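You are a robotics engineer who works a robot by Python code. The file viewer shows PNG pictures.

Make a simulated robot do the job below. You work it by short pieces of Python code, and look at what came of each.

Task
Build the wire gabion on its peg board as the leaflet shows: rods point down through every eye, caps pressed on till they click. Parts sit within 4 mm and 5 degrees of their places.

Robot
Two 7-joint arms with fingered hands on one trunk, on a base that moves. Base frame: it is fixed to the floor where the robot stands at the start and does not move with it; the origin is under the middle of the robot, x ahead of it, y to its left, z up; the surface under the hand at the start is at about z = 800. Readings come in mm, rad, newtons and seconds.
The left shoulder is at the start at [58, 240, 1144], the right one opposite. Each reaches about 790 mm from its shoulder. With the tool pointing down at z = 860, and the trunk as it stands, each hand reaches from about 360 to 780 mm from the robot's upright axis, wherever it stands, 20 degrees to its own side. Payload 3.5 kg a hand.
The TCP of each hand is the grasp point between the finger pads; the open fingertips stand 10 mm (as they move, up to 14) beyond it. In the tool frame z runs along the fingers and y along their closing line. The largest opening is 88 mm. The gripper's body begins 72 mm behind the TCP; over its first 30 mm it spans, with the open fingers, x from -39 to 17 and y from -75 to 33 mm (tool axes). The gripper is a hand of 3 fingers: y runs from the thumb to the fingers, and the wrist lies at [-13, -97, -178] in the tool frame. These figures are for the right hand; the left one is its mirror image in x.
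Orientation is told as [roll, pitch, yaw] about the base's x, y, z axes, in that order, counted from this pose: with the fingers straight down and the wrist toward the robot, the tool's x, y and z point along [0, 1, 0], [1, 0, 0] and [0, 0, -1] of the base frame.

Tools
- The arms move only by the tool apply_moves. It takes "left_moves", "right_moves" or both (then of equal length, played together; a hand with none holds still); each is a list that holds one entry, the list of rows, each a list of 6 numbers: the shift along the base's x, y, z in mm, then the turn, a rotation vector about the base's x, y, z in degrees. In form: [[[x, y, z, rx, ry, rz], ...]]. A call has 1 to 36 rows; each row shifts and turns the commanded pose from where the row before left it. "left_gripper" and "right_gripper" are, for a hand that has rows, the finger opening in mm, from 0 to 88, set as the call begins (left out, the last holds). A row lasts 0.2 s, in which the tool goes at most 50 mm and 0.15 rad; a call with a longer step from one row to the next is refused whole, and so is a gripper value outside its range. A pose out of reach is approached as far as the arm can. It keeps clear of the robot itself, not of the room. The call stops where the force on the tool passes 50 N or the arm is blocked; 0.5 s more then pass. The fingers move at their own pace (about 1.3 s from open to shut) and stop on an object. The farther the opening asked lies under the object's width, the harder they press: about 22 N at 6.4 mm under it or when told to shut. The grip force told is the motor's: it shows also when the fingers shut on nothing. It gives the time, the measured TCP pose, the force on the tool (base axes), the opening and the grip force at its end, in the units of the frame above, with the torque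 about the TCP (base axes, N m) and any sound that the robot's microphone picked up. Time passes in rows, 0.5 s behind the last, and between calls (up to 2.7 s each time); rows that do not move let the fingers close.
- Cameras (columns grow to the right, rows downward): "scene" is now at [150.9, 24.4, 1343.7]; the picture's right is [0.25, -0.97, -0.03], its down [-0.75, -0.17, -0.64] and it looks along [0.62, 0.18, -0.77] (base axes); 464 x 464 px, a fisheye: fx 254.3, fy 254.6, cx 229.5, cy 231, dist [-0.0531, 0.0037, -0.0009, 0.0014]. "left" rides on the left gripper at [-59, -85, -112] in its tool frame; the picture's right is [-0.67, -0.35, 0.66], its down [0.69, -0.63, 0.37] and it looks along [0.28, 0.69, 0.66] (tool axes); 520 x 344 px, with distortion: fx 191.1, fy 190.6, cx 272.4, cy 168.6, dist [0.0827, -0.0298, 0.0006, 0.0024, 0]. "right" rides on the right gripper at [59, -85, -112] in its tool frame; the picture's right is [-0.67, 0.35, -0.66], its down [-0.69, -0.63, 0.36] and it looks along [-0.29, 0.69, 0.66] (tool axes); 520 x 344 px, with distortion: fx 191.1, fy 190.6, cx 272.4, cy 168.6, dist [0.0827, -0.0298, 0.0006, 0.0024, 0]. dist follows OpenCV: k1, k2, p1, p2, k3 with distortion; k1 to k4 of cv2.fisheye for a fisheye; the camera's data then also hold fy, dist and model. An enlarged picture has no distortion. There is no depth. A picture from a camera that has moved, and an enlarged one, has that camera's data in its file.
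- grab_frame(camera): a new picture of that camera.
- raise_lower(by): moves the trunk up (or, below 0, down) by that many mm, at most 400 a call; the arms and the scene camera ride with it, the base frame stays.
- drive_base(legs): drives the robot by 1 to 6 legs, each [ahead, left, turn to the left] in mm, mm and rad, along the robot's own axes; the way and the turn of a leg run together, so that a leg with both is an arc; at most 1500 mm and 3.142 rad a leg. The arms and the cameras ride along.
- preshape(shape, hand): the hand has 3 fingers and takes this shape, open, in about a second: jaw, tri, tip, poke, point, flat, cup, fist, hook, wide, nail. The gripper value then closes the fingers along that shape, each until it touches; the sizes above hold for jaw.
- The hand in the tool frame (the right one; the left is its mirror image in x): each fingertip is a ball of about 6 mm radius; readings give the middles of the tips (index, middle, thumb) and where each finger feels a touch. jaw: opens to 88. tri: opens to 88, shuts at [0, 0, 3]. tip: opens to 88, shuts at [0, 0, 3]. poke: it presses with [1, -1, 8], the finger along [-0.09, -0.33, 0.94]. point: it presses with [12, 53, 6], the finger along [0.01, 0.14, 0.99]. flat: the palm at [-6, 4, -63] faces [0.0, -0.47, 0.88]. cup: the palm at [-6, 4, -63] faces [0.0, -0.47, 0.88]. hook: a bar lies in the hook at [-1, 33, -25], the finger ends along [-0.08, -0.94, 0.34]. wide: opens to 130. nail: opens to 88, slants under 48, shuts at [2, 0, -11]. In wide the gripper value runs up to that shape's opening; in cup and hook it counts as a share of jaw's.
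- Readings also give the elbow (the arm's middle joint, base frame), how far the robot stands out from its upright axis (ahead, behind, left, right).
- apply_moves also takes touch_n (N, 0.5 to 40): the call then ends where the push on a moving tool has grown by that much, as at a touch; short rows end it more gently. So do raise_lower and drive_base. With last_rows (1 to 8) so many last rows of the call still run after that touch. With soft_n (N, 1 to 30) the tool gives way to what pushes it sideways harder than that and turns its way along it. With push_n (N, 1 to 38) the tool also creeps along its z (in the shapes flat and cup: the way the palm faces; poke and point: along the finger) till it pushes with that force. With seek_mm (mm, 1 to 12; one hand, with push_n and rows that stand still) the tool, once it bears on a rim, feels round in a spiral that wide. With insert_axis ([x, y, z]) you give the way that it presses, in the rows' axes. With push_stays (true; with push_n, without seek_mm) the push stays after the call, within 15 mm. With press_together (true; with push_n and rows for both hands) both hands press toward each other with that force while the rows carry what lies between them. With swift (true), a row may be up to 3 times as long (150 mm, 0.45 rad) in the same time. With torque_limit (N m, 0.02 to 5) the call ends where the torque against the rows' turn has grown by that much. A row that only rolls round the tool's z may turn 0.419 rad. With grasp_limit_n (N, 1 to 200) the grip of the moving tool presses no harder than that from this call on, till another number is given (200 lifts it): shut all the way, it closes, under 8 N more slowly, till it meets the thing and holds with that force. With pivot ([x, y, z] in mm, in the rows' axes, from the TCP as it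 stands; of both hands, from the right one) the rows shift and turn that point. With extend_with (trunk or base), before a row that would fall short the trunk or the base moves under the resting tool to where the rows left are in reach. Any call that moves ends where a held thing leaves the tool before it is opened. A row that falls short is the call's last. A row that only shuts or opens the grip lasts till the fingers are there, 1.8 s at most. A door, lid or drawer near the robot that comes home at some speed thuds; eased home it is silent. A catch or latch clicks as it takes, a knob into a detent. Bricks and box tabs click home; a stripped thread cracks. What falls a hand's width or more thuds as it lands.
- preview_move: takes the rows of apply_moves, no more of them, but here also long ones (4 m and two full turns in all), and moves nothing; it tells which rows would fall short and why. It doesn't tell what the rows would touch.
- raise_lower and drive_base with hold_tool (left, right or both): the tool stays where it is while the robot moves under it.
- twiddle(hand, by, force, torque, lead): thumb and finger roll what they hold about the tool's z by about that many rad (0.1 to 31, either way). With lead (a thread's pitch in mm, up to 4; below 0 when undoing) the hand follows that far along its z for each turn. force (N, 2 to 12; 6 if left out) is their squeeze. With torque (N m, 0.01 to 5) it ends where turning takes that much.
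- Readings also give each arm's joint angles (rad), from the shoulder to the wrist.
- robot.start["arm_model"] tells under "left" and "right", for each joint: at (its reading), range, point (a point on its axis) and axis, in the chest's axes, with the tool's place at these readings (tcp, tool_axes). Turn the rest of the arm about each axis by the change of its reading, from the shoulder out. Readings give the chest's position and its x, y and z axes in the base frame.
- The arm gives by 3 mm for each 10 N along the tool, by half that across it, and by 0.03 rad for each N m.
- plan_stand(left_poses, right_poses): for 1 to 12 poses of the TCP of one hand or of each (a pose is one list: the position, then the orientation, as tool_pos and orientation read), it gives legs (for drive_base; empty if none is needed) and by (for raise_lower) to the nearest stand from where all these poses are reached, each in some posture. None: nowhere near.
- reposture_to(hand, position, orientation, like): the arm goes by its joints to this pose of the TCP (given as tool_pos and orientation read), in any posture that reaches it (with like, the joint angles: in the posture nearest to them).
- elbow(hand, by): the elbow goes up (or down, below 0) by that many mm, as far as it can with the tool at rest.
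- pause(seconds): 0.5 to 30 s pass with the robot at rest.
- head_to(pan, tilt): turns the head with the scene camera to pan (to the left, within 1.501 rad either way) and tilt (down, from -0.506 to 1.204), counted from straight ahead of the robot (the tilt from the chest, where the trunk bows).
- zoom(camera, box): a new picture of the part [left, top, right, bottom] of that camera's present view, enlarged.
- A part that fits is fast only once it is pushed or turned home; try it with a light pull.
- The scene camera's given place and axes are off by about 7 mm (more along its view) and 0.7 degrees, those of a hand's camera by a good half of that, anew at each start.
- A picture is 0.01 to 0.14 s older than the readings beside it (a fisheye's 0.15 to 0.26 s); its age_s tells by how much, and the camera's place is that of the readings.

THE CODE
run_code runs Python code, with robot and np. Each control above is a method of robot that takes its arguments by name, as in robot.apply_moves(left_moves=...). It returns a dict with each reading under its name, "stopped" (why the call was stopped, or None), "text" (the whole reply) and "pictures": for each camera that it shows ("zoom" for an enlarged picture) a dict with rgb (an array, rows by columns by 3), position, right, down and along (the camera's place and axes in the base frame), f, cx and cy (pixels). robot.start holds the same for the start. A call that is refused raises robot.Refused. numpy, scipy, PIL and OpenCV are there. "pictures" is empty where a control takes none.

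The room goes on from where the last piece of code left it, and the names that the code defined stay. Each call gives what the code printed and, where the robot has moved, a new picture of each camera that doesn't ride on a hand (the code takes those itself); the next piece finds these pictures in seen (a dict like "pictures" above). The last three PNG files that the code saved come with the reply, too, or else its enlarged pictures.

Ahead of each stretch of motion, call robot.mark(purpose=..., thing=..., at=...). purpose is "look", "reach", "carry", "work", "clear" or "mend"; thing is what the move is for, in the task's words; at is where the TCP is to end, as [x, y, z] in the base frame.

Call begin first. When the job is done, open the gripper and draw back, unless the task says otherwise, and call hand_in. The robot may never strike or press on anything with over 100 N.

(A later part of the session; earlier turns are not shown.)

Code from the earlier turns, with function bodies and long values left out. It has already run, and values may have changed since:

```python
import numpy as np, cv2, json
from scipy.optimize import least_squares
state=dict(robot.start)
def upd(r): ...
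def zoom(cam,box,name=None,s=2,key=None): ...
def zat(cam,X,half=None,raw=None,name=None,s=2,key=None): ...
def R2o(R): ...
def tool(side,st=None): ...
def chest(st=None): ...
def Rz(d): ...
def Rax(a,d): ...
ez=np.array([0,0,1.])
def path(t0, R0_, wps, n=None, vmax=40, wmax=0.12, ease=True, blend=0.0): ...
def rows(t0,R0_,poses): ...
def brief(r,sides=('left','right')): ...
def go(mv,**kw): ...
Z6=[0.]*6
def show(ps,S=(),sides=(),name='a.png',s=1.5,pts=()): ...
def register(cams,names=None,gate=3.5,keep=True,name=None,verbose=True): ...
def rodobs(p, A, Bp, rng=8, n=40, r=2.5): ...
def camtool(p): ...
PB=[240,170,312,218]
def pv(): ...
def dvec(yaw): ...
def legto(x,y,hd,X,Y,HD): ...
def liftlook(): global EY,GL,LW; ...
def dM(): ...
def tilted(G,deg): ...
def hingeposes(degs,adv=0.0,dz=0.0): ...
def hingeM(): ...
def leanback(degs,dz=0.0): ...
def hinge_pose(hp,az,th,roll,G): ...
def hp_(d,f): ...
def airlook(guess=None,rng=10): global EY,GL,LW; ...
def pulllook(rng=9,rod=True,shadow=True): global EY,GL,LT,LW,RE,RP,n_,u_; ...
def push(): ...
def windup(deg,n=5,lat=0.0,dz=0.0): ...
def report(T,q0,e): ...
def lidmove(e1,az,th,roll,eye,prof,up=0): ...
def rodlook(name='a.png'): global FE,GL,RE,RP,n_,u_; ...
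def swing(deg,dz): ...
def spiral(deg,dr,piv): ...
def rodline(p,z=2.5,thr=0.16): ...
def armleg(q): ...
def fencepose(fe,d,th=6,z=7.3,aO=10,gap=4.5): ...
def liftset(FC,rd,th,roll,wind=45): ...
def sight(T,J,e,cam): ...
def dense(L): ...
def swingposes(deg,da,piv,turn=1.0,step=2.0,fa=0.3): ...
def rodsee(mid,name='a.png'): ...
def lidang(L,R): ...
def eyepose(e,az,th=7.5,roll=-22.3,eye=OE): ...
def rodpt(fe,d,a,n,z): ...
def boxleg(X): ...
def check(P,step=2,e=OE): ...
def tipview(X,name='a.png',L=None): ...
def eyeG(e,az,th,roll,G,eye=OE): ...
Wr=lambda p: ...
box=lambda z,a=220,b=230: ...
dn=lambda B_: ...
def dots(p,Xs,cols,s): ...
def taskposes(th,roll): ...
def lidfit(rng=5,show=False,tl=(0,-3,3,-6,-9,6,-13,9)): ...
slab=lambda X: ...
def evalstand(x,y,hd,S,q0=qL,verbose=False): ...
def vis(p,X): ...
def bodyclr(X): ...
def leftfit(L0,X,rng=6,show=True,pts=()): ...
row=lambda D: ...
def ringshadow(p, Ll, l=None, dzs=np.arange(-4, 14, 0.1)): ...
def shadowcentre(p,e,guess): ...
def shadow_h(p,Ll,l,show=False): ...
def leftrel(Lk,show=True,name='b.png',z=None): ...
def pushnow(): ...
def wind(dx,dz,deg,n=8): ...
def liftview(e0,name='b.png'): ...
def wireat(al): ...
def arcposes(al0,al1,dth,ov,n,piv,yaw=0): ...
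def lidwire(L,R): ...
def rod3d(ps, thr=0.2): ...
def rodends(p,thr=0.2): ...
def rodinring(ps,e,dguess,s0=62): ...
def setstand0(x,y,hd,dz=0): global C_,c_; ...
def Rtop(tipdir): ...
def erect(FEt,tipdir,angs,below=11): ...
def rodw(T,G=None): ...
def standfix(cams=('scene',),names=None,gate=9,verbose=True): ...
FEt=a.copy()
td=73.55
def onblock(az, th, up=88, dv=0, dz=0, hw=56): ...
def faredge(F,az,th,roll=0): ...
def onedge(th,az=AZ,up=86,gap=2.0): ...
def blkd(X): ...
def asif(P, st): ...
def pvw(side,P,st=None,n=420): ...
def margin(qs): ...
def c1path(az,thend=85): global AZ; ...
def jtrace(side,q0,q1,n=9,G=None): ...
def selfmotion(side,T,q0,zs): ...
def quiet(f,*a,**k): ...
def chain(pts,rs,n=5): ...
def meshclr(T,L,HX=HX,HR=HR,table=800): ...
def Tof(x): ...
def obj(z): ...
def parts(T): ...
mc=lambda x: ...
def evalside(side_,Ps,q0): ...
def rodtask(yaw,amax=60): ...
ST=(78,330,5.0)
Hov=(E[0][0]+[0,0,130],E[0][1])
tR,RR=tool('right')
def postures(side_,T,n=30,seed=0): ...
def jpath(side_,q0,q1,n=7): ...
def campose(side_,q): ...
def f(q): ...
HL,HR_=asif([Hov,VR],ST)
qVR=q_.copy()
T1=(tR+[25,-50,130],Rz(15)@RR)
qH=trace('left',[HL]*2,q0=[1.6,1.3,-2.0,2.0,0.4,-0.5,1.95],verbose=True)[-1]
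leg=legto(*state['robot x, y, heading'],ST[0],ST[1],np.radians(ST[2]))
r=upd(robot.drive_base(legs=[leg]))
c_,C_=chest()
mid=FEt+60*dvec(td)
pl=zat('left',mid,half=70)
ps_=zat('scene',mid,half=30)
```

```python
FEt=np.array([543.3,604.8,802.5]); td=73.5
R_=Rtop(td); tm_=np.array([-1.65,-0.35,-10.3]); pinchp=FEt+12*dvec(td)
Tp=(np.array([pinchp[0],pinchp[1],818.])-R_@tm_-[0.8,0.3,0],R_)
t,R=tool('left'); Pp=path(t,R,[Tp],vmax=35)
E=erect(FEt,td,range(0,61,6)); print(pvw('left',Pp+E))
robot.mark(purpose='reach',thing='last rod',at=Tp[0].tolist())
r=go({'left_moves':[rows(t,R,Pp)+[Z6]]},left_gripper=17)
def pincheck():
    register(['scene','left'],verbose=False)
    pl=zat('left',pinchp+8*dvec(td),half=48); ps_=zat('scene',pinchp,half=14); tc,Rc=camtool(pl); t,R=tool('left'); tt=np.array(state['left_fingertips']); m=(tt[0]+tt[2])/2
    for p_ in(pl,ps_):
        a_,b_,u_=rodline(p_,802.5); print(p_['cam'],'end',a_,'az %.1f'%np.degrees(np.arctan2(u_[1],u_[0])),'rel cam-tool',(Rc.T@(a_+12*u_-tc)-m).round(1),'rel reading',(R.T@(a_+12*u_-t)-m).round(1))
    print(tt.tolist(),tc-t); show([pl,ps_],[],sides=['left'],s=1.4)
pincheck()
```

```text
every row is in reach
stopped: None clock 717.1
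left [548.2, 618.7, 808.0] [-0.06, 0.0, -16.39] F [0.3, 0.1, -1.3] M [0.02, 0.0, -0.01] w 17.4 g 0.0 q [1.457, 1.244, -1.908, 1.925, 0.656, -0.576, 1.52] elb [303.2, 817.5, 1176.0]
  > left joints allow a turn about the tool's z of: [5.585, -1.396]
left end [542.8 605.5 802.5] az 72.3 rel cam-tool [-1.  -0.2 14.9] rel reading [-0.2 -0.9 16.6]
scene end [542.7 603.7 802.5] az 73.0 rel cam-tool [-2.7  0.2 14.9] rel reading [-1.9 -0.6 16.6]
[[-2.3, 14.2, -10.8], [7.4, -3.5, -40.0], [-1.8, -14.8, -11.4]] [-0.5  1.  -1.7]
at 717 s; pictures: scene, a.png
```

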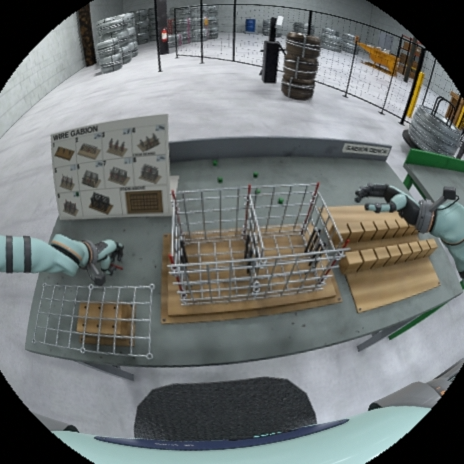

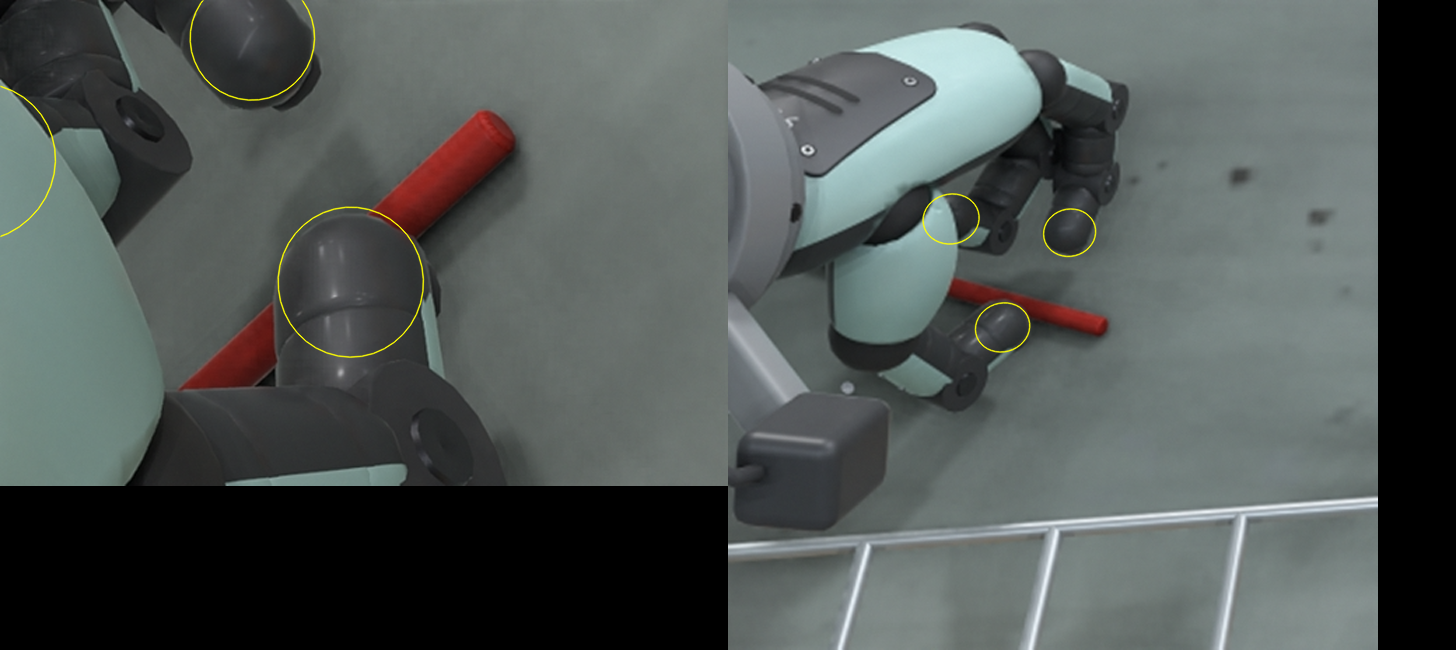

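```python
t,R=tool('left')
robot.mark(purpose='reach',thing='last rod',at=(t+[0,0,-11]).tolist())
r=go({'left_moves':[[row(-1.0*dvec(td)+[0,0,-6]),Z6,Z6,Z6,Z6,Z6]]},push_n=3)
print(state['left_fingertips'],state.get('left_touch'))
pincheck()
```

```text
stopped: None clock 718.8
left [546.3, 617.4, 795.2] [-0.06, 0.0, -16.39] F [-0.6, 0.8, -0.6] M [0.0, -0.01, 0.01] w 17.4 g 0.1 q [1.415, 1.225, -1.887, 1.902, 0.621, -0.576, 1.536] elb [308.7, 816.9, 1163.9]
  > left_mean force: [0.21, 0.03, 0.07]
  > right_mean force: [0.06, 0.0, 0.16]
  > left joints allow a turn about the tool's z of: [5.411, -1.396]
[[-2.3, 14.2, -10.8], [7.4, -3.5, -40.0], [-1.8, -14.8, -11.4]] [[0.0, 1.2, -6.6], None, [-0.7, -3.4, -7.2]]
left end [544.  604.4 802.5] az 73.4 rel cam-tool [-0.1  0.4  3.8] rel reading [0.9 1.8 3.8]
scene end [542.5 603.6 802.5] az 73.3 rel cam-tool [-1.4 -0.8  3.8] rel reading [-0.3  0.6  3.8]
[[-2.3, 14.2, -10.8], [7.4, -3.5, -40.0], [-1.8, -14.8, -11.4]] [1.7 0.6 0. ]
at 719 s; pictures: scene, a.png
```

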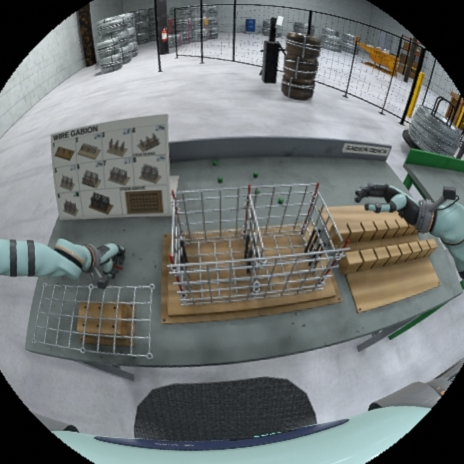

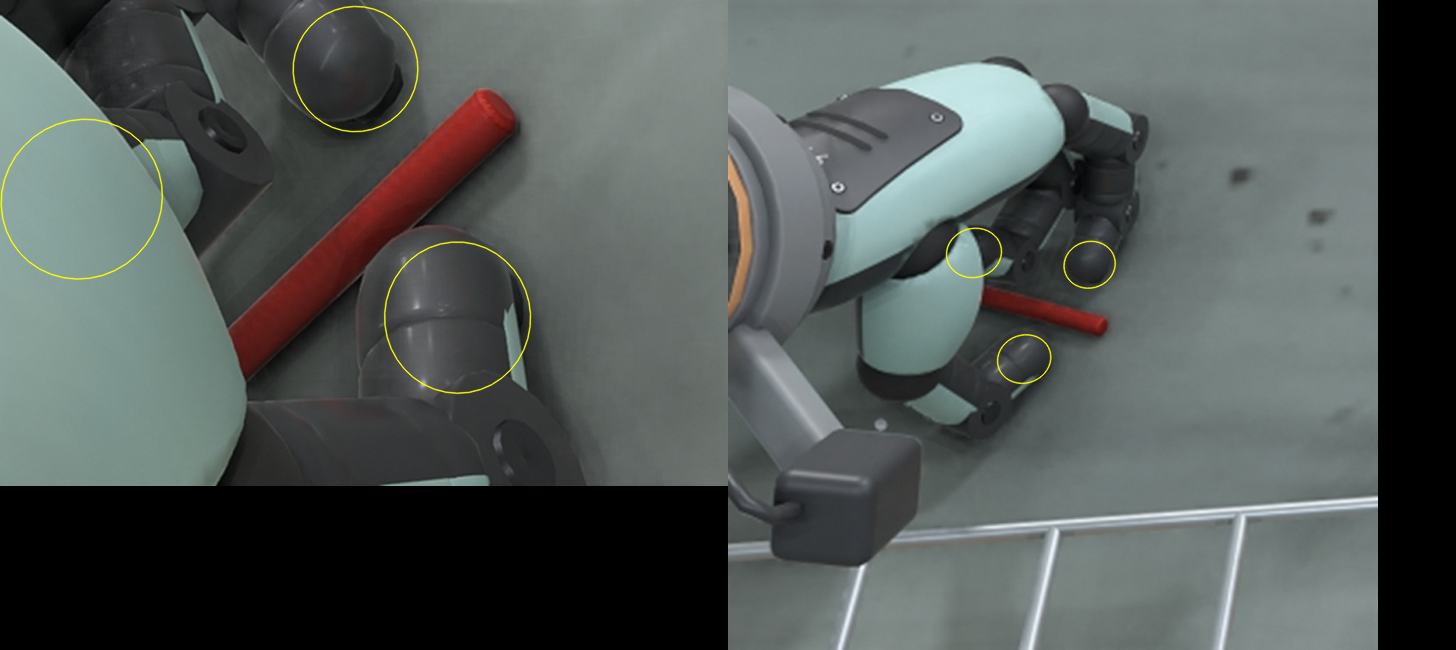

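```python
r=go({'left_moves':[[Z6]*5]},push_n=3)
print(state['left_fingertips'])
```

```text
stopped: None clock 719.9
left [546.4, 617.1, 794.7] [-0.06, -0.11, -16.39] F [-0.3, 0.1, 4.4] M [0.0, -0.02, 0.04] w 17.4 g 0.0 q [1.412, 1.223, -1.883, 1.901, 0.618, -0.576, 1.538] elb [304.4, 812.7, 1165.8]
  > left_mean force: [0.28, 0.54, 2.6]
  > left_touch: [[-4.8, 11.1, -5.2], -, [0.3, -12.5, -4.8]]
  > right_mean force: [-0.11, -0.02, 0.31]
  > left joints allow a turn about the tool's z of: [5.411, -1.396]
[[-2.3, 14.2, -10.8], [7.4, -3.5, -40.0], [-2.4, -15.2, -12.3]]
at 720 s; pictures: scene
```

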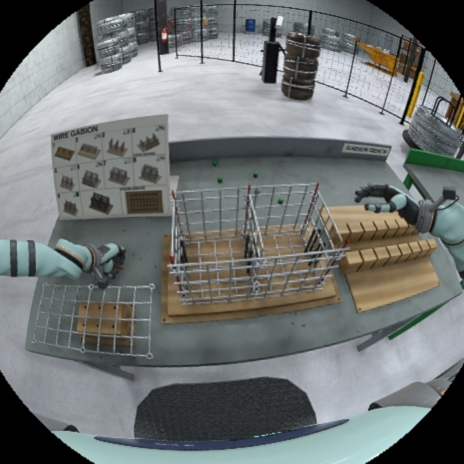

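```python
r=go({'left_moves':[[Z6]*5]},push_n=3,left_gripper=4.0,grasp_limit_n=5)
print(state['left_fingertips'])
pincheck()
```

```text
stopped: None clock 721.4
left [545.7, 617.8, 794.1] [-0.06, -0.11, -16.39] F [-0.5, -0.4, 2.4] M [-0.05, 0.0, 0.04] w 3.6 g 3.2 q [1.408, 1.225, -1.883, 1.902, 0.616, -0.578, 1.539] elb [304.4, 812.7, 1165.8]
  > left_mean force: [0.37, 0.07, 2.08]
  > left_touch: [[-2.0, 3.0, -7.0], -, [-2.0, -4.0, -9.0]]
  > right_mean force: [-0.04, -0.13, -0.04]
  > left joints allow a turn about the tool's z of: [5.411, -1.396]
[[-3.3, 4.6, -11.0], [7.0, -2.7, -45.1], [-1.8, -8.8, -11.6]]
left end [540.3 604.9 802.5] az 72.8 rel cam-tool [0.8 0.9 2.3] rel reading [0.6 0.8 2.9]
scene end [541.3 603.8 802.5] az 73.0 rel cam-tool [-0.   2.1  2.3] rel reading [-0.2  2.   2.9]
[[-3.3, 4.6, -11.0], [7.0, -2.7, -45.1], [-1.8, -8.8, -11.6]] [-0.2 -0.1 -0.6]
at 721 s; pictures: scene, a.png
```

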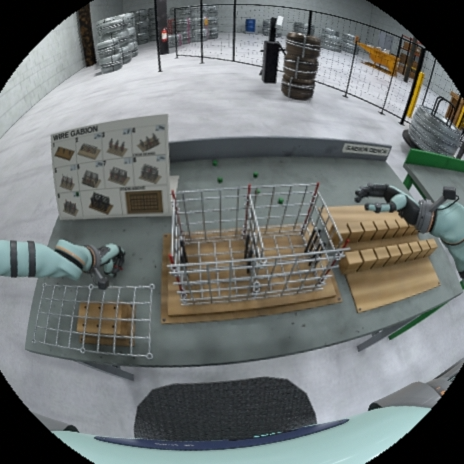

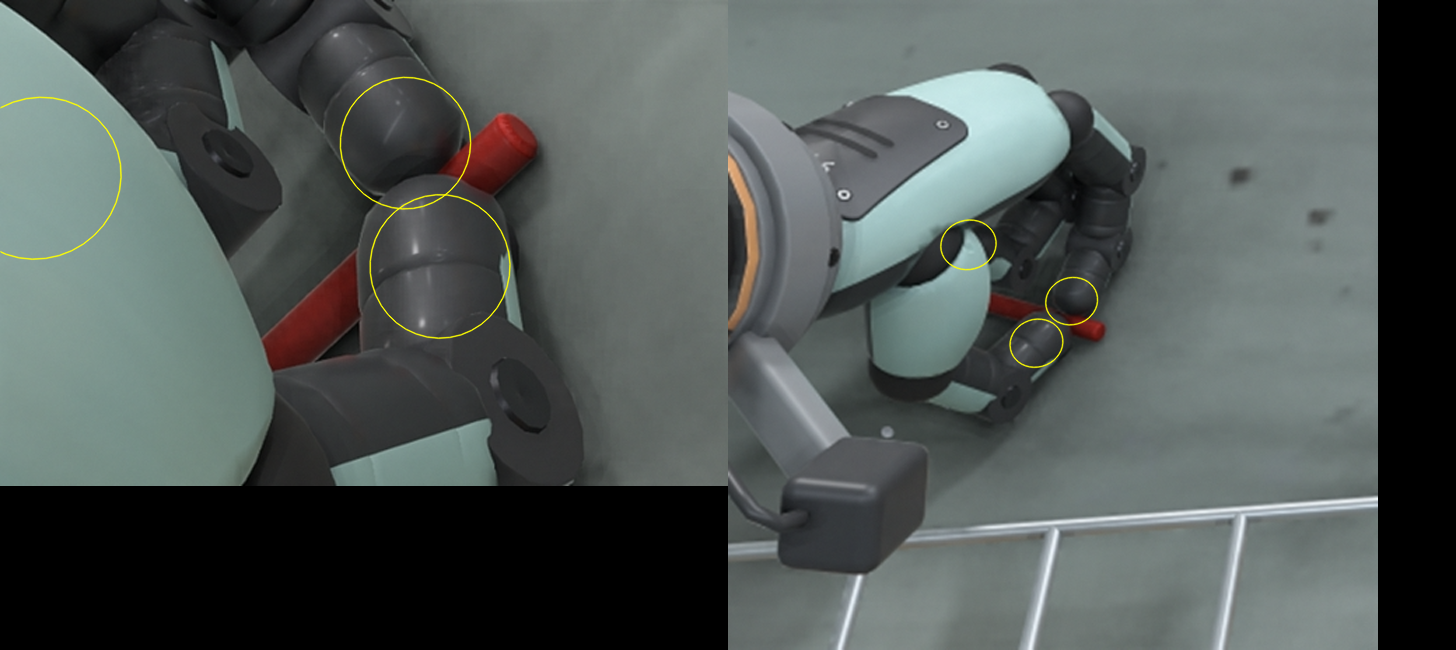

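```python
r=go({'left_moves':[[Z6]*3]},push_n=3,left_gripper=0.8,grasp_limit_n=5)
print(state['left_fingertips']); p_,v_=pv(); print(v_)
t,R=tool('left'); tt=np.array(state['left_fingertips']); m=(tt[0]+tt[2])/2
tipP=FEt+199*dvec(td)+[-0.7,0,0]; ax=np.cross(ez,dvec(td))
def er_(a): return tipP+Rax(ax,a)@(t0_-tipP),Rax(ax,a)@R0_
t0_,R0_=t+[0,0,0.8],R
robot.mark(purpose='carry',thing='last rod: stand it up on its point',at=er_(60)[0].tolist())
Pp=[er_(a_) for a_ in(1,3,5.5,8)]
r=go({'left_moves':[rows(t,R,Pp)]}); print(state['left_fingertips']); p_,v_=pv(); print(v_)
pl=zat('left',tool('left')[0]+[0,0,10],half=60); ps_=zat('scene',FEt+70*dvec(td),half=30)
show([pl,ps_],[],s=1.4)
```

```text
stopped: None clock 722.6
left [545.9, 617.8, 794.2] [0.06, -0.11, -16.5] F [0.3, -0.8, 2.9] M [-0.05, -0.01, 0.0] w 2.6 g 5.0 q [1.408, 1.225, -1.883, 1.901, 0.616, -0.576, 1.538] elb [307.9, 817.3, 1163.8]
  > left_mean force: [0.37, -0.86, 3.6]
  > left_touch: [[-3.3, 4.5, -7.0], -, [-1.9, -3.9, -9.5]]
  > right_mean force: [0.28, -0.02, -0.16]
  > left joints allow a turn about the tool's z of: [5.411, -1.396]
[[-3.3, 4.6, -11.0], [6.9, -2.0, -47.7], [-1.8, -8.8, -11.6]]
(-0.03, 34.33)
stopped: None clock 723.8
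left [544.3, 619.4, 820.1] [-8.14, 0.0, -16.5] F [0.1, 0.3, -0.5] M [-0.01, -0.02, 0.02] w 2.0 g 5.0 q [1.513, 1.286, -1.967, 1.89, 0.749, -0.354, 1.405] elb [299.5, 819.0, 1189.6]
  > left_touch: [[-1.3, 0.5, -8.0], -, [-0.3, -3.2, -8.0]]
  > left joints allow a turn about the tool's z of: [6.283, -1.571]
[[-3.3, 4.6, -11.0], [6.9, -2.0, -47.7], [-1.8, -8.8, -11.6]]
(0.01, 34.5)
at 724 s; pictures: scene, a.png
```

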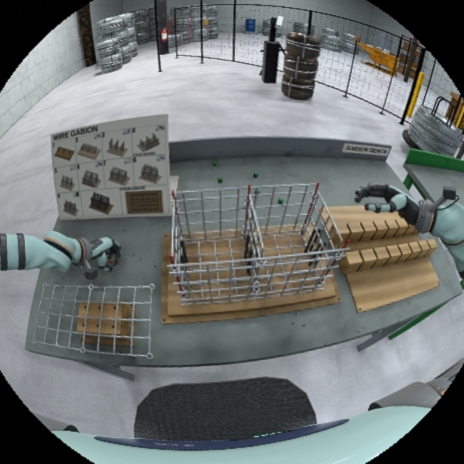

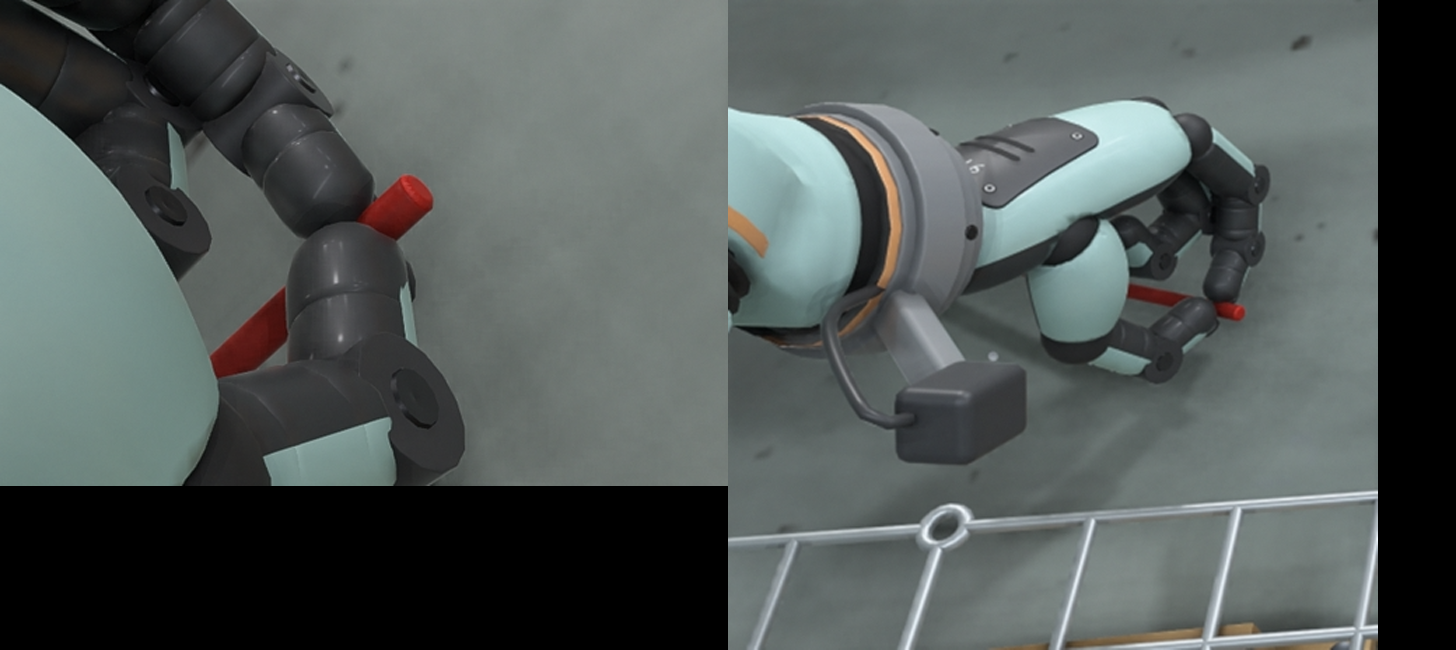

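```python
t,R=tool('left')
Pp=[er_(a_) for a_ in(10,13,16,19,22,25,28,32,36,41,46,51,56,60,62)]
print(pvw('left',Pp))
r=go({'left_moves':[rows(t,R,Pp)]}); print(state['left_fingertips']); p_,v_=pv(); print(v_)
t,R=tool('left')
pl=zat('left',t+R@[70,0,-8],half=100); ps_=zat('scene',t+R@[80,0,-8],half=45)
show([pl,ps_],[np.array([t+R@[-14,-1,-8],t+R@[186,-1,-8]])],s=1.4)
```

```text
every row is in reach
stopped: stopped in row 15 (left hand): the held thing left the tool; the commanded pose is now the measured one clock 727.0
left [569.1, 686.7, 952.1] [-54.83, -0.11, -16.56] F [0.0, 0.7, -0.6] M [0.04, -0.01, -0.01] w 0.0 g 4.9 q [1.705, 1.309, -2.3, 1.306, 0.148, 1.168, 1.824] elb [298.1, 817.5, 1222.8]
  > left joints allow a turn about the tool's z of: [1.047, -0.698]
  > stopped in row 15 (left hand): the held thing left the tool; the commanded pose is now the measured one
[[-4.1, 1.3, -11.1], [6.9, -2.0, -47.7], [-1.6, -6.8, -12.8]]
None
at 727 s; pictures: scene, a.png
```

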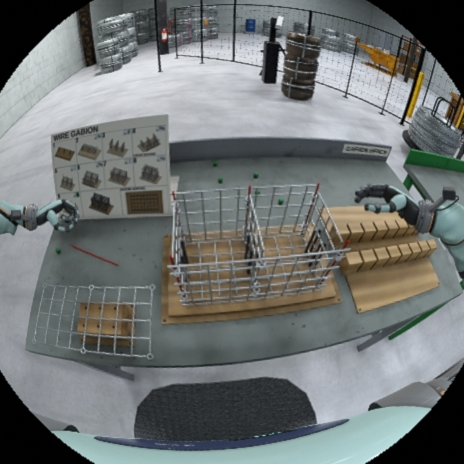

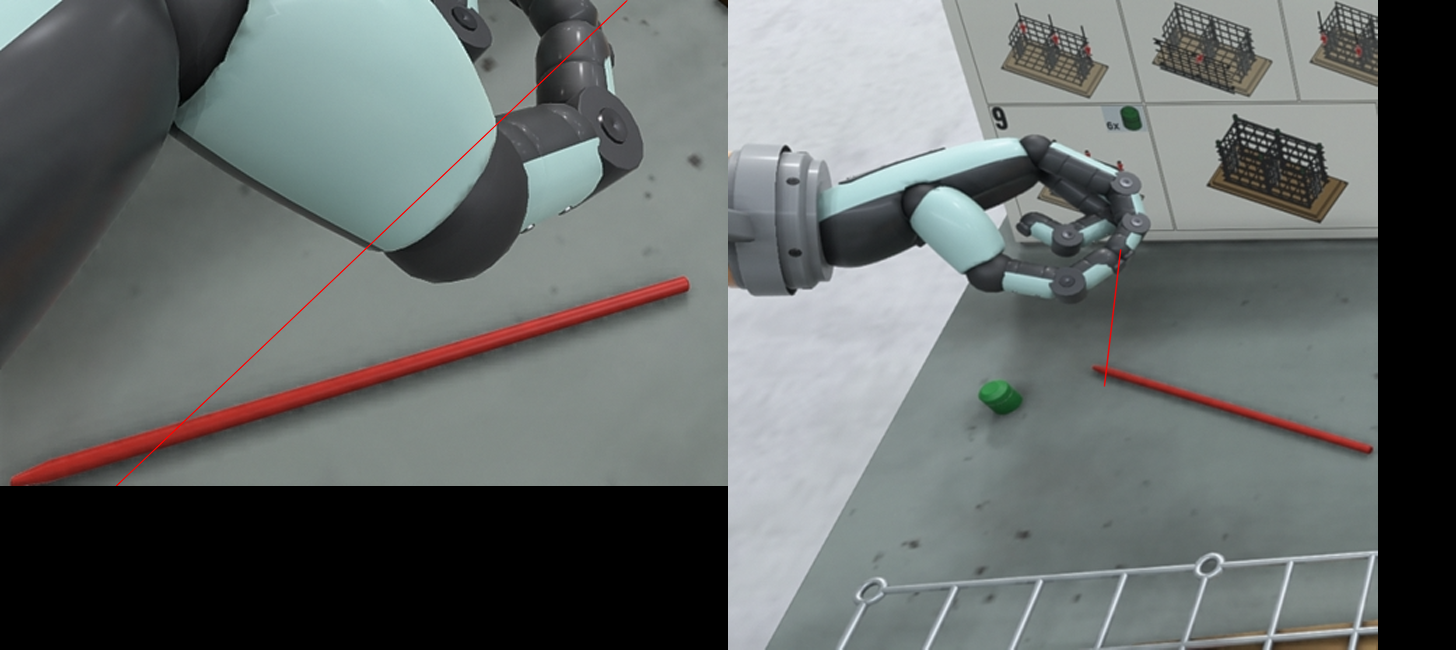

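```python
t,R=tool('left'); tip_tool=R0_.T@(tipP-t0_); print('tip in tool',tip_tool,'implied tip at the stop',t+R@tip_tool,'pivot',tipP)
print(r['text'][-900:])
register(['scene','left'],verbose=False)
pl=zat('left',[572,715,802],half=110); ps_=zat('scene',[572,715,802],half=36)
for p_ in(pl,ps_):
    a_,b_,u_=rodline(p_,802.5); print(a_,b_,np.degrees(np.arctan2(u_[1],u_[0])),np.linalg.norm(b_-a_))
zc=zoom('left',PB); print(PB)
show([pl,ps_,zc],[],s=1.3)
```

```text
tip in tool [185.6   0.5  -7.3] implied tip at the stop [602.1 794.7 804.6] pivot [599.1 795.6 802.5]
, 1.824]
left_elbow: [298.1, 817.5, 1222.8]
right_tool_pos: [514.7, 85.5, 1075.9]
right_orientation: [1.427, 0.241, 0.01]
right_ft_force: [0.2, 0.1, 0.0]
right_wrist_torque: [0.0, -0.03, -0.02]
right_grip_width: 24.9
right_grasp_force: 0.2
right_shape: jaw
right_fingertips: [[5.2, 18.5, 3.6], [-9.1, 18.2, 2.5], [-0.5, -19.2, 2.3]]
right_joint angles: [-0.124, 1.206, 0.351, 2.105, -1.229, 0.84, -2.506]
right_elbow: [159.3, -189.5, 1052.7]
left joints allow a turn about the tool's z of: [1.047, -0.698]
trunk travel left (down, up): [-231.0, 224.0]
robot x, y, heading: [75.0, 334.7, 0.081]
stands out: [580.0, 254.0, 550.0, 597.0]
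chest position: [88.9, 333.0, 1155.6]
chest axes: [[0.9874, 0.0847, -0.1333], [-0.0854, 0.9963, 0.0007], [0.1329, 0.0107, 0.9911]]
head pan, tilt: [-0.101, 0.75]
stopped in row 15 (left hand): the held thing left the tool; the commanded pose is now the measured one
[555.4 621.2 802.5] [616.7 808.3 802.5] 71.86055147988066 196.84845376202688
[554.8 620.7 802.5] [617.9 811.6 802.5] 71.70030457149988 201.0879238830922
[240, 170, 312, 218]
at 727 s; pictures: a.png
```

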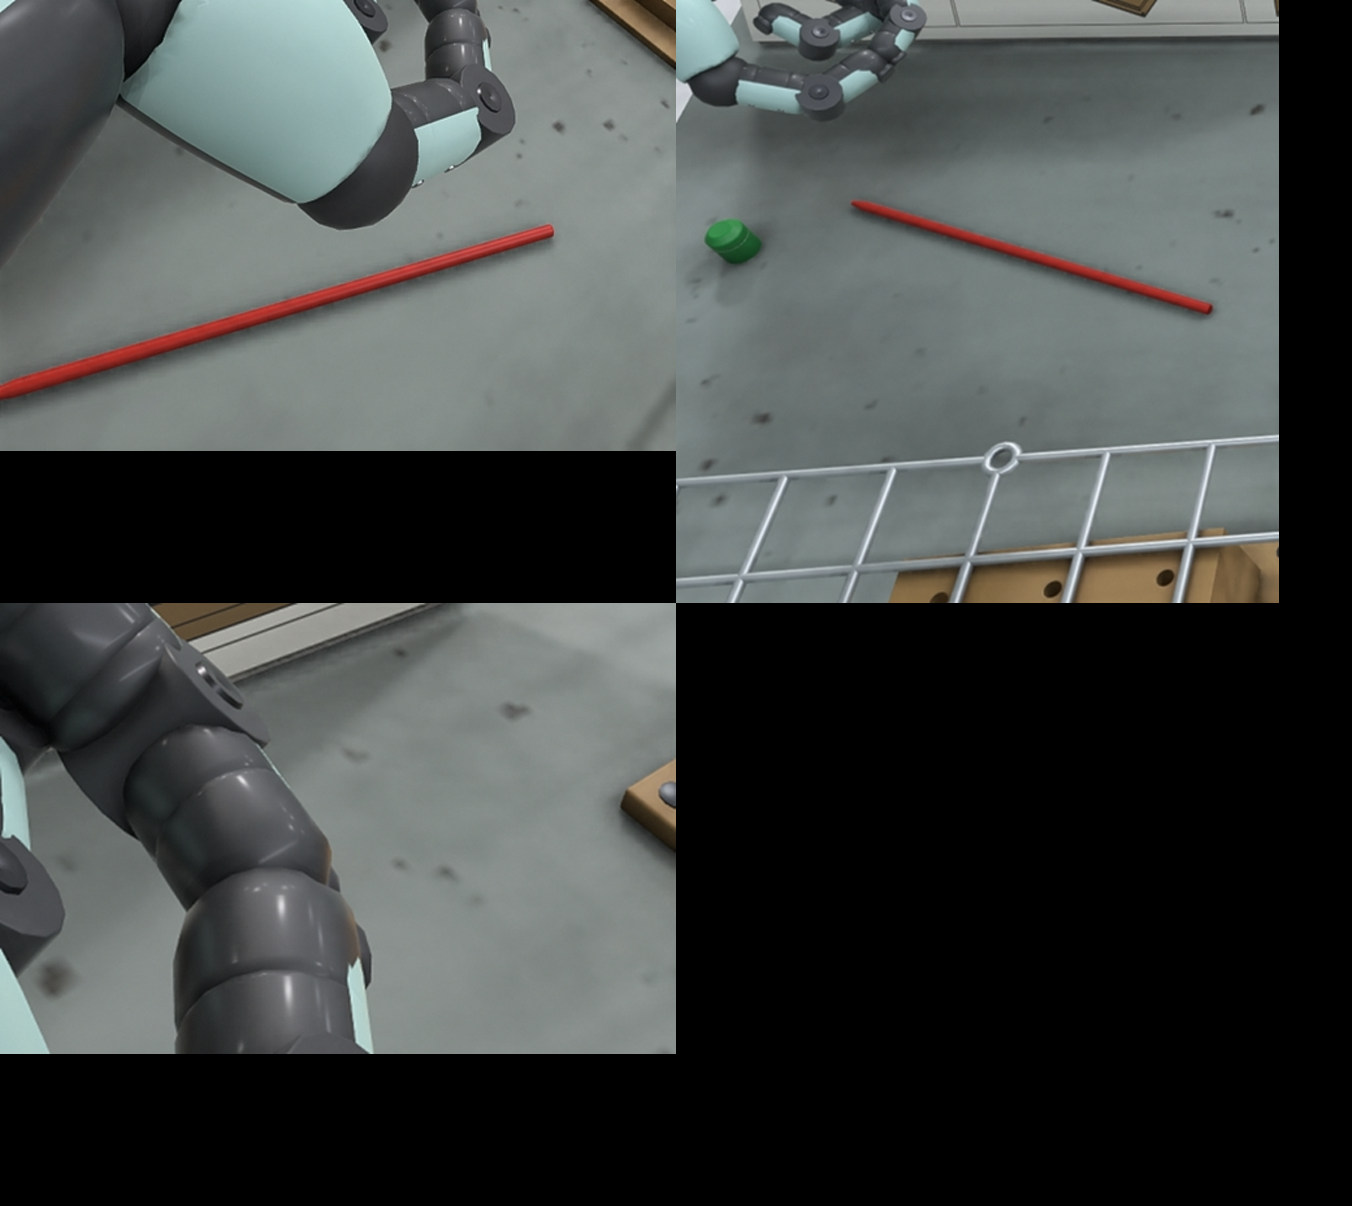

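```python
FEt=np.array([555.2,621.2,802.5]); td=71.8; SG=55
R_=Rtop(td); pinchp=FEt+SG*dvec(td); tm_=np.array([-2.0,-0.3,-11.1])
Tp=(np.array([pinchp[0],pinchp[1],815.])-R_@tm_,R_)
t,R=tool('left'); Pp=path(t,R,[(Tp[0]+[0,0,45],R_),Tp],vmax=30,wmax=0.11,blend=0.6); print(len(Pp),pvw('left',Pp))
robot.mark(purpose='mend',thing='last rod: pinch it again',at=Tp[0].tolist())
r=go({'left_moves':[rows(t,R,Pp)+[Z6]]},left_gripper=17)
def pincheck():
    register(['scene','left'],verbose=False)
    pl=zat('left',pinchp-10*dvec(td),half=75); ps_=zat('scene',pinchp-15*dvec(td),half=18); tc,Rc=camtool(pl); t,R=tool('left'); tt=np.array(state['left_fingertips']); m=(tt[0]+tt[2])/2
    for p_ in(pl,ps_):
        a_,b_,u_=rodline(p_,802.5); print(p_['cam'],'end',a_,'az %.1f'%np.degrees(np.arctan2(u_[1],u_[0])),'rel cam-tool',(Rc.T@(a_+SG*u_-tc)-m).round(1),'rel reading',(R.T@(a_+SG*u_-t)-m).round(1))
    print(tt.tolist(),tc-t); show([pl,ps_],[],sides=['left'],s=1.4)
pincheck()
```

```text
12 every row is in reach
stopped: None clock 729.8
left [573.2, 676.4, 803.2] [0.0, -0.17, -18.05] F [0.0, 0.2, -0.1] M [0.0, -0.01, 0.01] w 16.9 g 0.1 q [1.707, 1.168, -2.325, 1.723, 0.155, -0.218, 1.95] elb [327.3, 794.3, 1213.3]
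  > left joints allow a turn about the tool's z of: [5.585, -2.094]
left end [556.7 622.  802.5] az 71.6 rel cam-tool [ 0.4  1.3 12.6] rel reading [ 0.5  1.8 11.6]
scene end [554.3 620.  802.5] az 71.6 rel cam-tool [-2.2 -0.3 12.6] rel reading [-2.1  0.2 11.6]
[[-2.5, 14.4, -10.8], [7.7, -2.7, -40.5], [-2.2, -15.0, -11.0]] [ 0.5 -0.1  1. ]
at 730 s; pictures: scene, a.png
```

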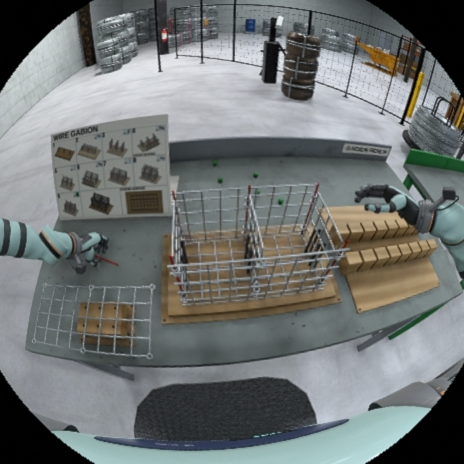

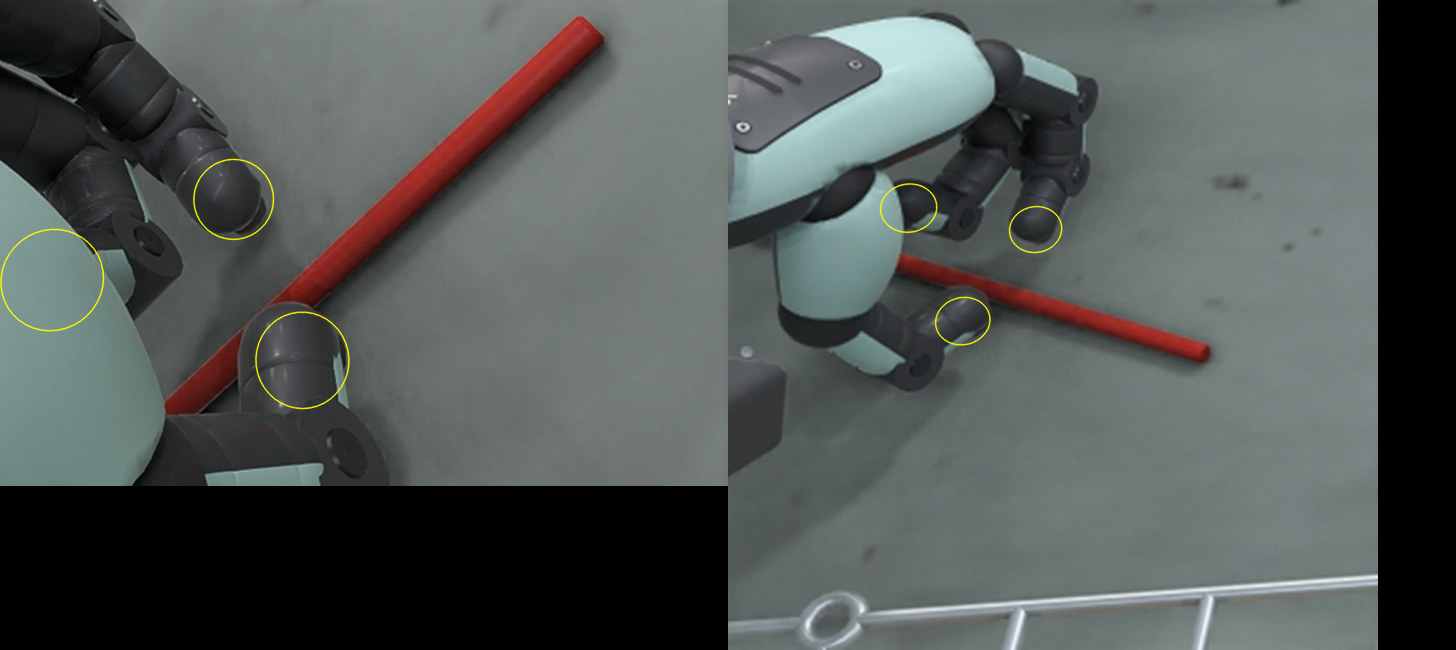

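```python
t,R=tool('left')
robot.mark(purpose='mend',thing='last rod: pinch it again',at=(t+[0,0,-9]).tolist())
r=go({'left_moves':[[row(R@[0,0.5,0]+[0,0,-6.5])]+[Z6]*7]},push_n=3)
if 'left_touch' in r['text']:
    r=go({'left_moves':[[Z6]*7]},push_n=3,left_gripper=0,grasp_limit_n=5); print(state['left_fingertips']); print(pv()[1])
    zc=zoom('left',PB); zs_=zat('scene',pinchp,half=12); show([zc,zs_],[],s=1.4)
```

```text
stopped: None clock 731.7
left [573.6, 675.8, 795.9] [-0.06, -0.29, -18.05] F [-1.1, -0.6, 2.0] M [-0.06, -0.01, 0.01] w 17.4 g 0.0 q [1.669, 1.162, -2.295, 1.705, 0.147, -0.223, 1.948] elb [327.2, 792.7, 1208.7]
  > left_mean force: [0.32, 0.66, 2.51]
  > left_touch: [[-4.6, 11.0, -5.1], -, -]
  > right_mean force: [0.03, -0.05, 0.19]
  > left joints allow a turn about the tool's z of: [5.585, -2.094]
stopped: None clock 734.3
left [573.8, 675.9, 795.4] [0.0, -0.29, -18.05] F [0.5, 0.5, 2.4] M [0.0, 0.0, -0.01] w 1.2 g 5.1 q [1.667, 1.161, -2.293, 1.703, 0.147, -0.223, 1.948] elb [330.1, 794.7, 1204.6]
  > left_mean force: [0.92, 0.7, 2.79]
  > left_touch: [[-3.1, 3.5, -6.6], -, [-1.9, -3.8, -7.6]]
  > right_mean force: [0.1, -0.06, -0.07]
  > left joints allow a turn about the tool's z of: [5.585, -2.094]
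[[-3.7, 3.5, -11.5], [8.1, -2.0, -48.4], [-2.3, -8.9, -11.1]]
(23.94, 42.04)
at 734 s; pictures: scene, a.png
```

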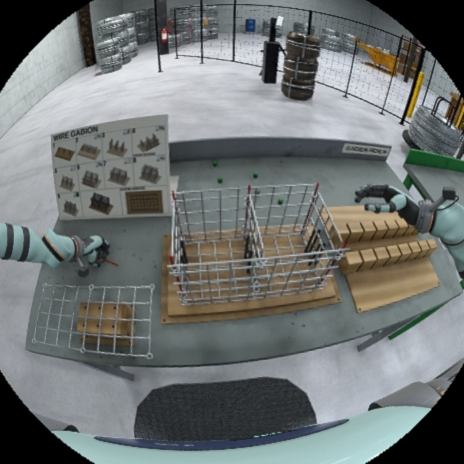

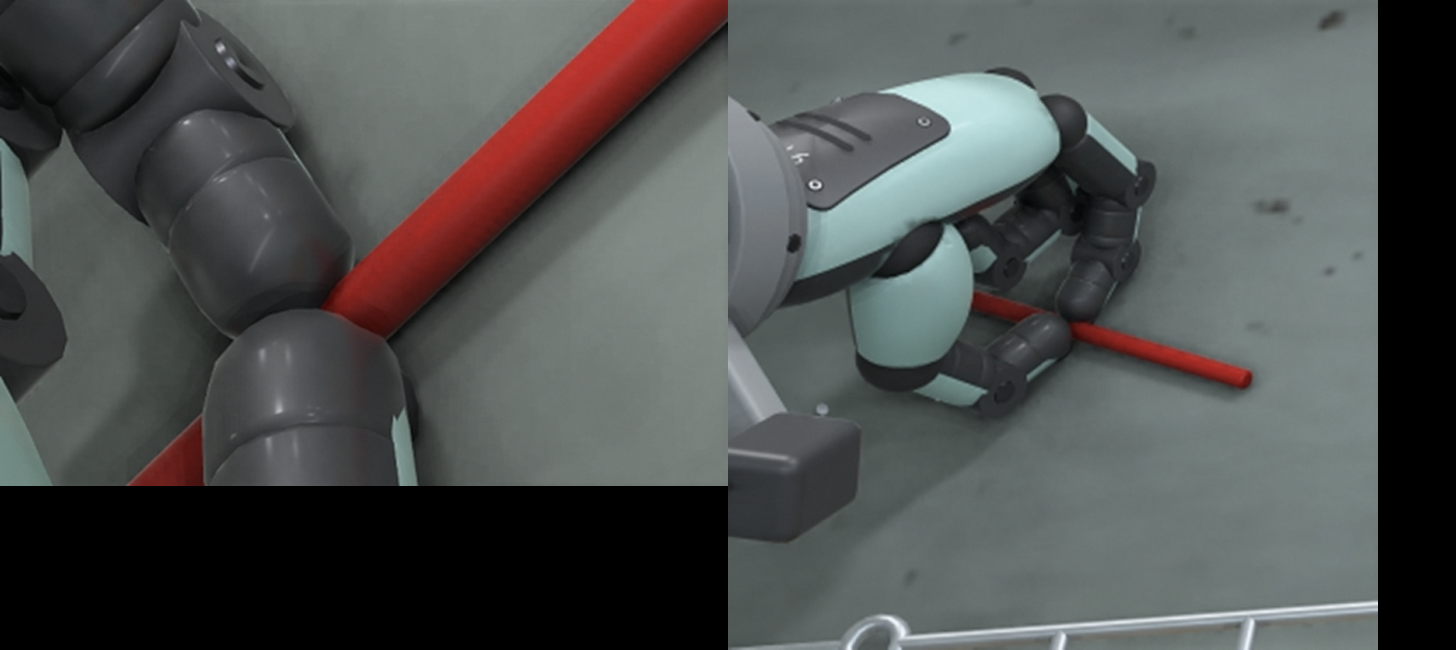

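```python
t,R=tool('left')
robot.mark(purpose='carry',thing='last rod',at=(t+[0,0,12]).tolist())
r=go({'left_moves':[[row([0,0,3]),row([0,0,5]),row([0,0,4])]]}); print(state['left_fingertips'])
def rodin(half=100,verbose=True,name='a.png'):
    # rod line in the left tool frame from the hand camera and the head camera
    register(['scene','left'],verbose=False)
    t,R=tool('left'); c=t+R@[40,-2,-8]; pl=zat('left',c,half=half); ps_=zat('scene',c,half=40); tc,Rc=camtool(pl)
    A=tc+Rc@[-3-SG,-2.5,-7.5]; Bq=tc+Rc@[197-SG,-2.5,-7.5]; d0=(Bq-A)/200; n1,n2=Rc[:,1],Rc[:,2]; a_,b_=A,Bq
    for it in range(3):
        ob=sum([rodobs(p_,a_,b_,14 if it==0 else 3) for p_ in(pl,ps_)],[])
        f=lambda x: np.r_[[(a_+x[0]*n1+x[1]*n2+(b_-a_+(x[2]-x[0])*n1+(x[3]-x[1])*n2)*s-X)@m for s,X,m,_ in ob],x*0.02]
        x=least_squares(f,np.zeros(4),loss='cauchy',f_scale=0.4).x; a_,b_=a_+x[0]*n1+x[1]*n2,b_+x[2]*n1+x[3]*n2
    print('n',len(ob),'flat',a_,'point',b_,'in tool',(Rc.T@(a_-tc)).round(1),(Rc.T@(b_-tc)).round(1))
    zc=zoom('left',PB); show([pl,ps_,zc],[],pts=[a_,b_],s=1.3,name=name); return a_,b_
a_,b_=rodin()
```

```text
stopped: None clock 735.3
left [572.3, 675.3, 806.4] [0.0, -0.29, -18.05] F [0.7, 0.4, 0.0] M [0.0, 0.05, 0.02] w 0.8 g 5.1 q [1.714, 1.171, -2.325, 1.73, 0.168, -0.22, 1.939] elb [328.6, 791.6, 1219.5]
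  > left_touch: [[-2.2, -0.3, -8.3], -, [-1.9, -3.7, -8.1]]
  > left joints allow a turn about the tool's z of: [5.585, -2.094]
[[-3.7, 3.5, -11.5], [8.1, -2.0, -48.4], [-2.3, -8.9, -11.1]]
n 33 flat [553.1 621.2 815.8] point [619.  810.  799.9] in tool [-58.   -0.7 -10.2] [142.    3.5   5.7]
at 735 s; pictures: scene, a.png
```

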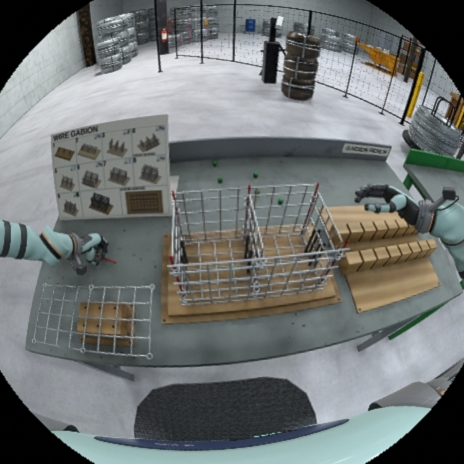

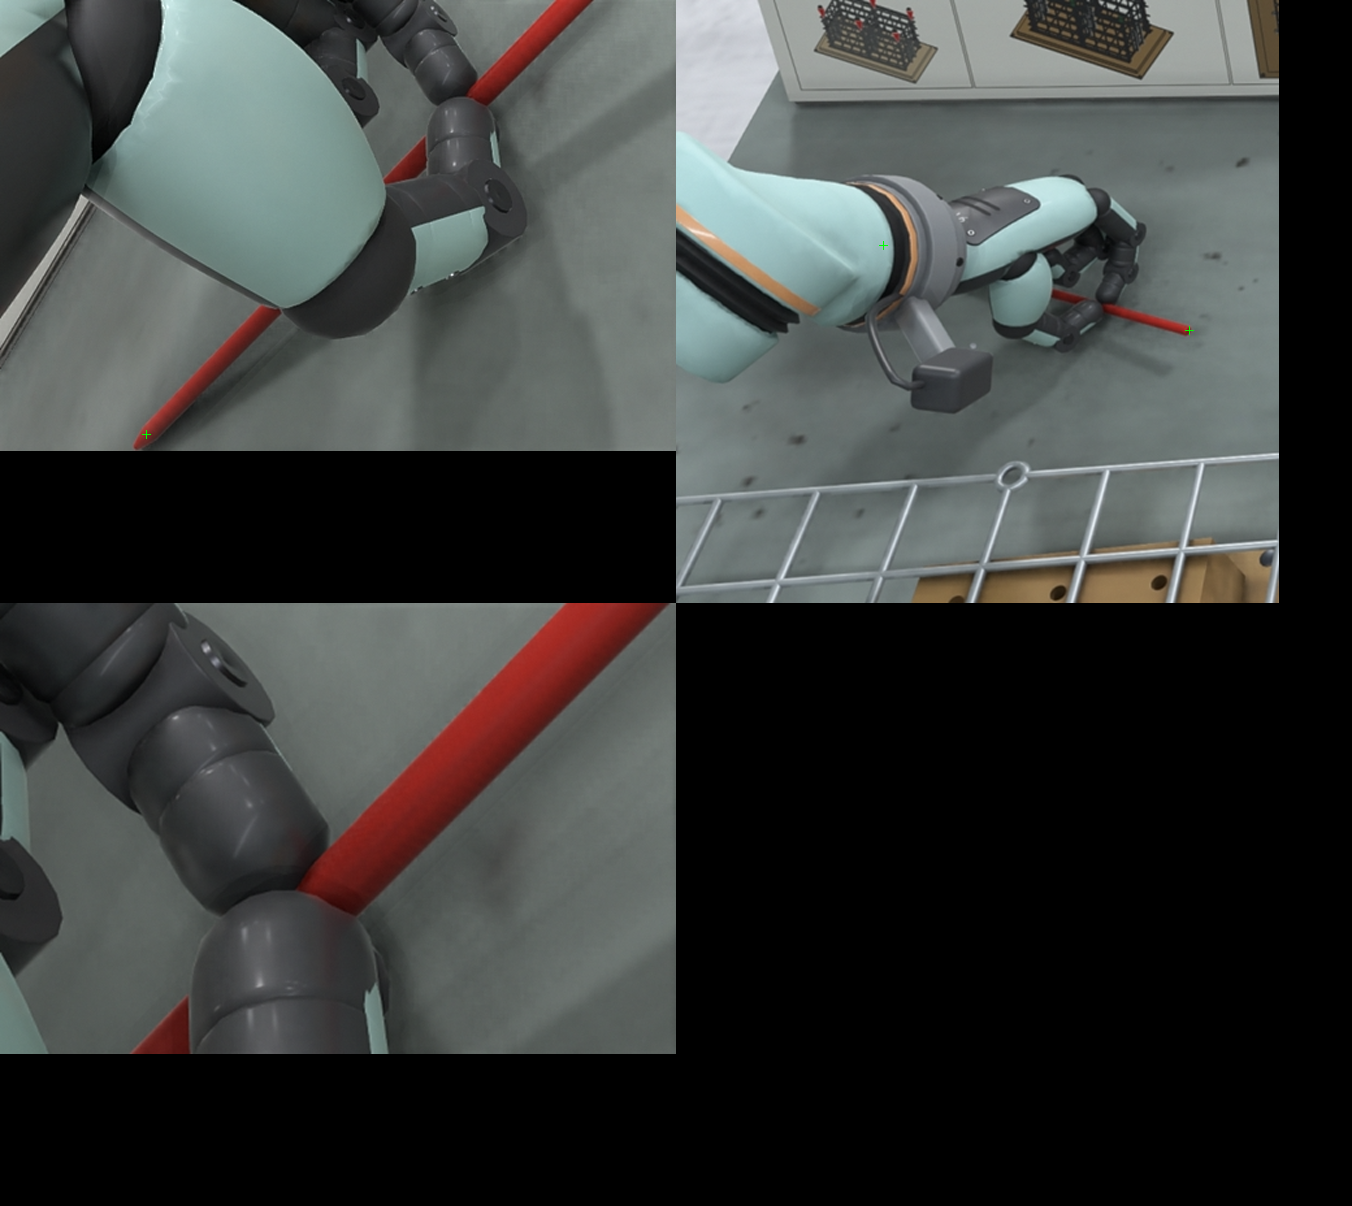

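```python
t,R=tool('left'); dv_=(b_-a_)/np.linalg.norm(b_-a_); td2=np.degrees(np.arctan2(dv_[1],dv_[0])); print(td2)
pin_t=np.array([-3,-2.0,-5.9]); pinw=t+R@pin_t; hd_=dvec(td2); Lp=200-SG
tipP=np.array([*(pinw[:2]+np.sqrt(Lp**2-(pinw[2]-802)**2)*hd_[:2]),801.5]); ax=np.cross(ez,hd_); a0=np.degrees(np.arcsin((pinw[2]-tipP[2])/Lp)); print(tipP,a0)
Rb=Rz(td2-71.8)@R
def er2(a,lag=0):
    Rr_=Rax(ax,a-lag)@Rb; p_=tipP+Rax(ax,a)@(-Lp*hd_); return p_-Rr_@pin_t,Rr_
Pp=[er2(a0+0.7*i,max(0,a0-1.2*i)) for i in range(1,15)]
robot.mark(purpose='carry',thing='last rod: stand it up on its point',at=er2(80)[0].tolist())
r=go({'left_moves':[rows(t,R,Pp)]},grasp_limit_n=4); print(state['left_fingertips'])
a_,b_=rodin()
```

```text
70.76772608711164
[617.1 809.6 801.5] 4.267511795603422
stopped: None clock 738.2
left [574.7, 675.9, 830.3] [-13.75, -0.34, -19.25] F [0.0, -0.3, -0.1] M [-0.01, 0.02, -0.01] w 0.7 g 4.2 q [1.682, 1.243, -2.264, 1.609, 0.105, 0.183, 1.868] elb [309.2, 808.2, 1213.5]
  > left_touch: [[-1.5, -0.1, -7.5], -, [-1.1, -4.2, -8.1]]
  > left joints allow a turn about the tool's z of: [1.571, -2.618]
[[-2.8, 3.8, -11.2], [8.0, -1.6, -47.6], [-2.3, -8.9, -11.1]]
n 33 flat [552.2 629.  856.2] point [616.  810.8 802.2] in tool [-58.   -4.1 -12.8] [142.   -4.1  -6.1]
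at 738 s; pictures: scene, a.png
```

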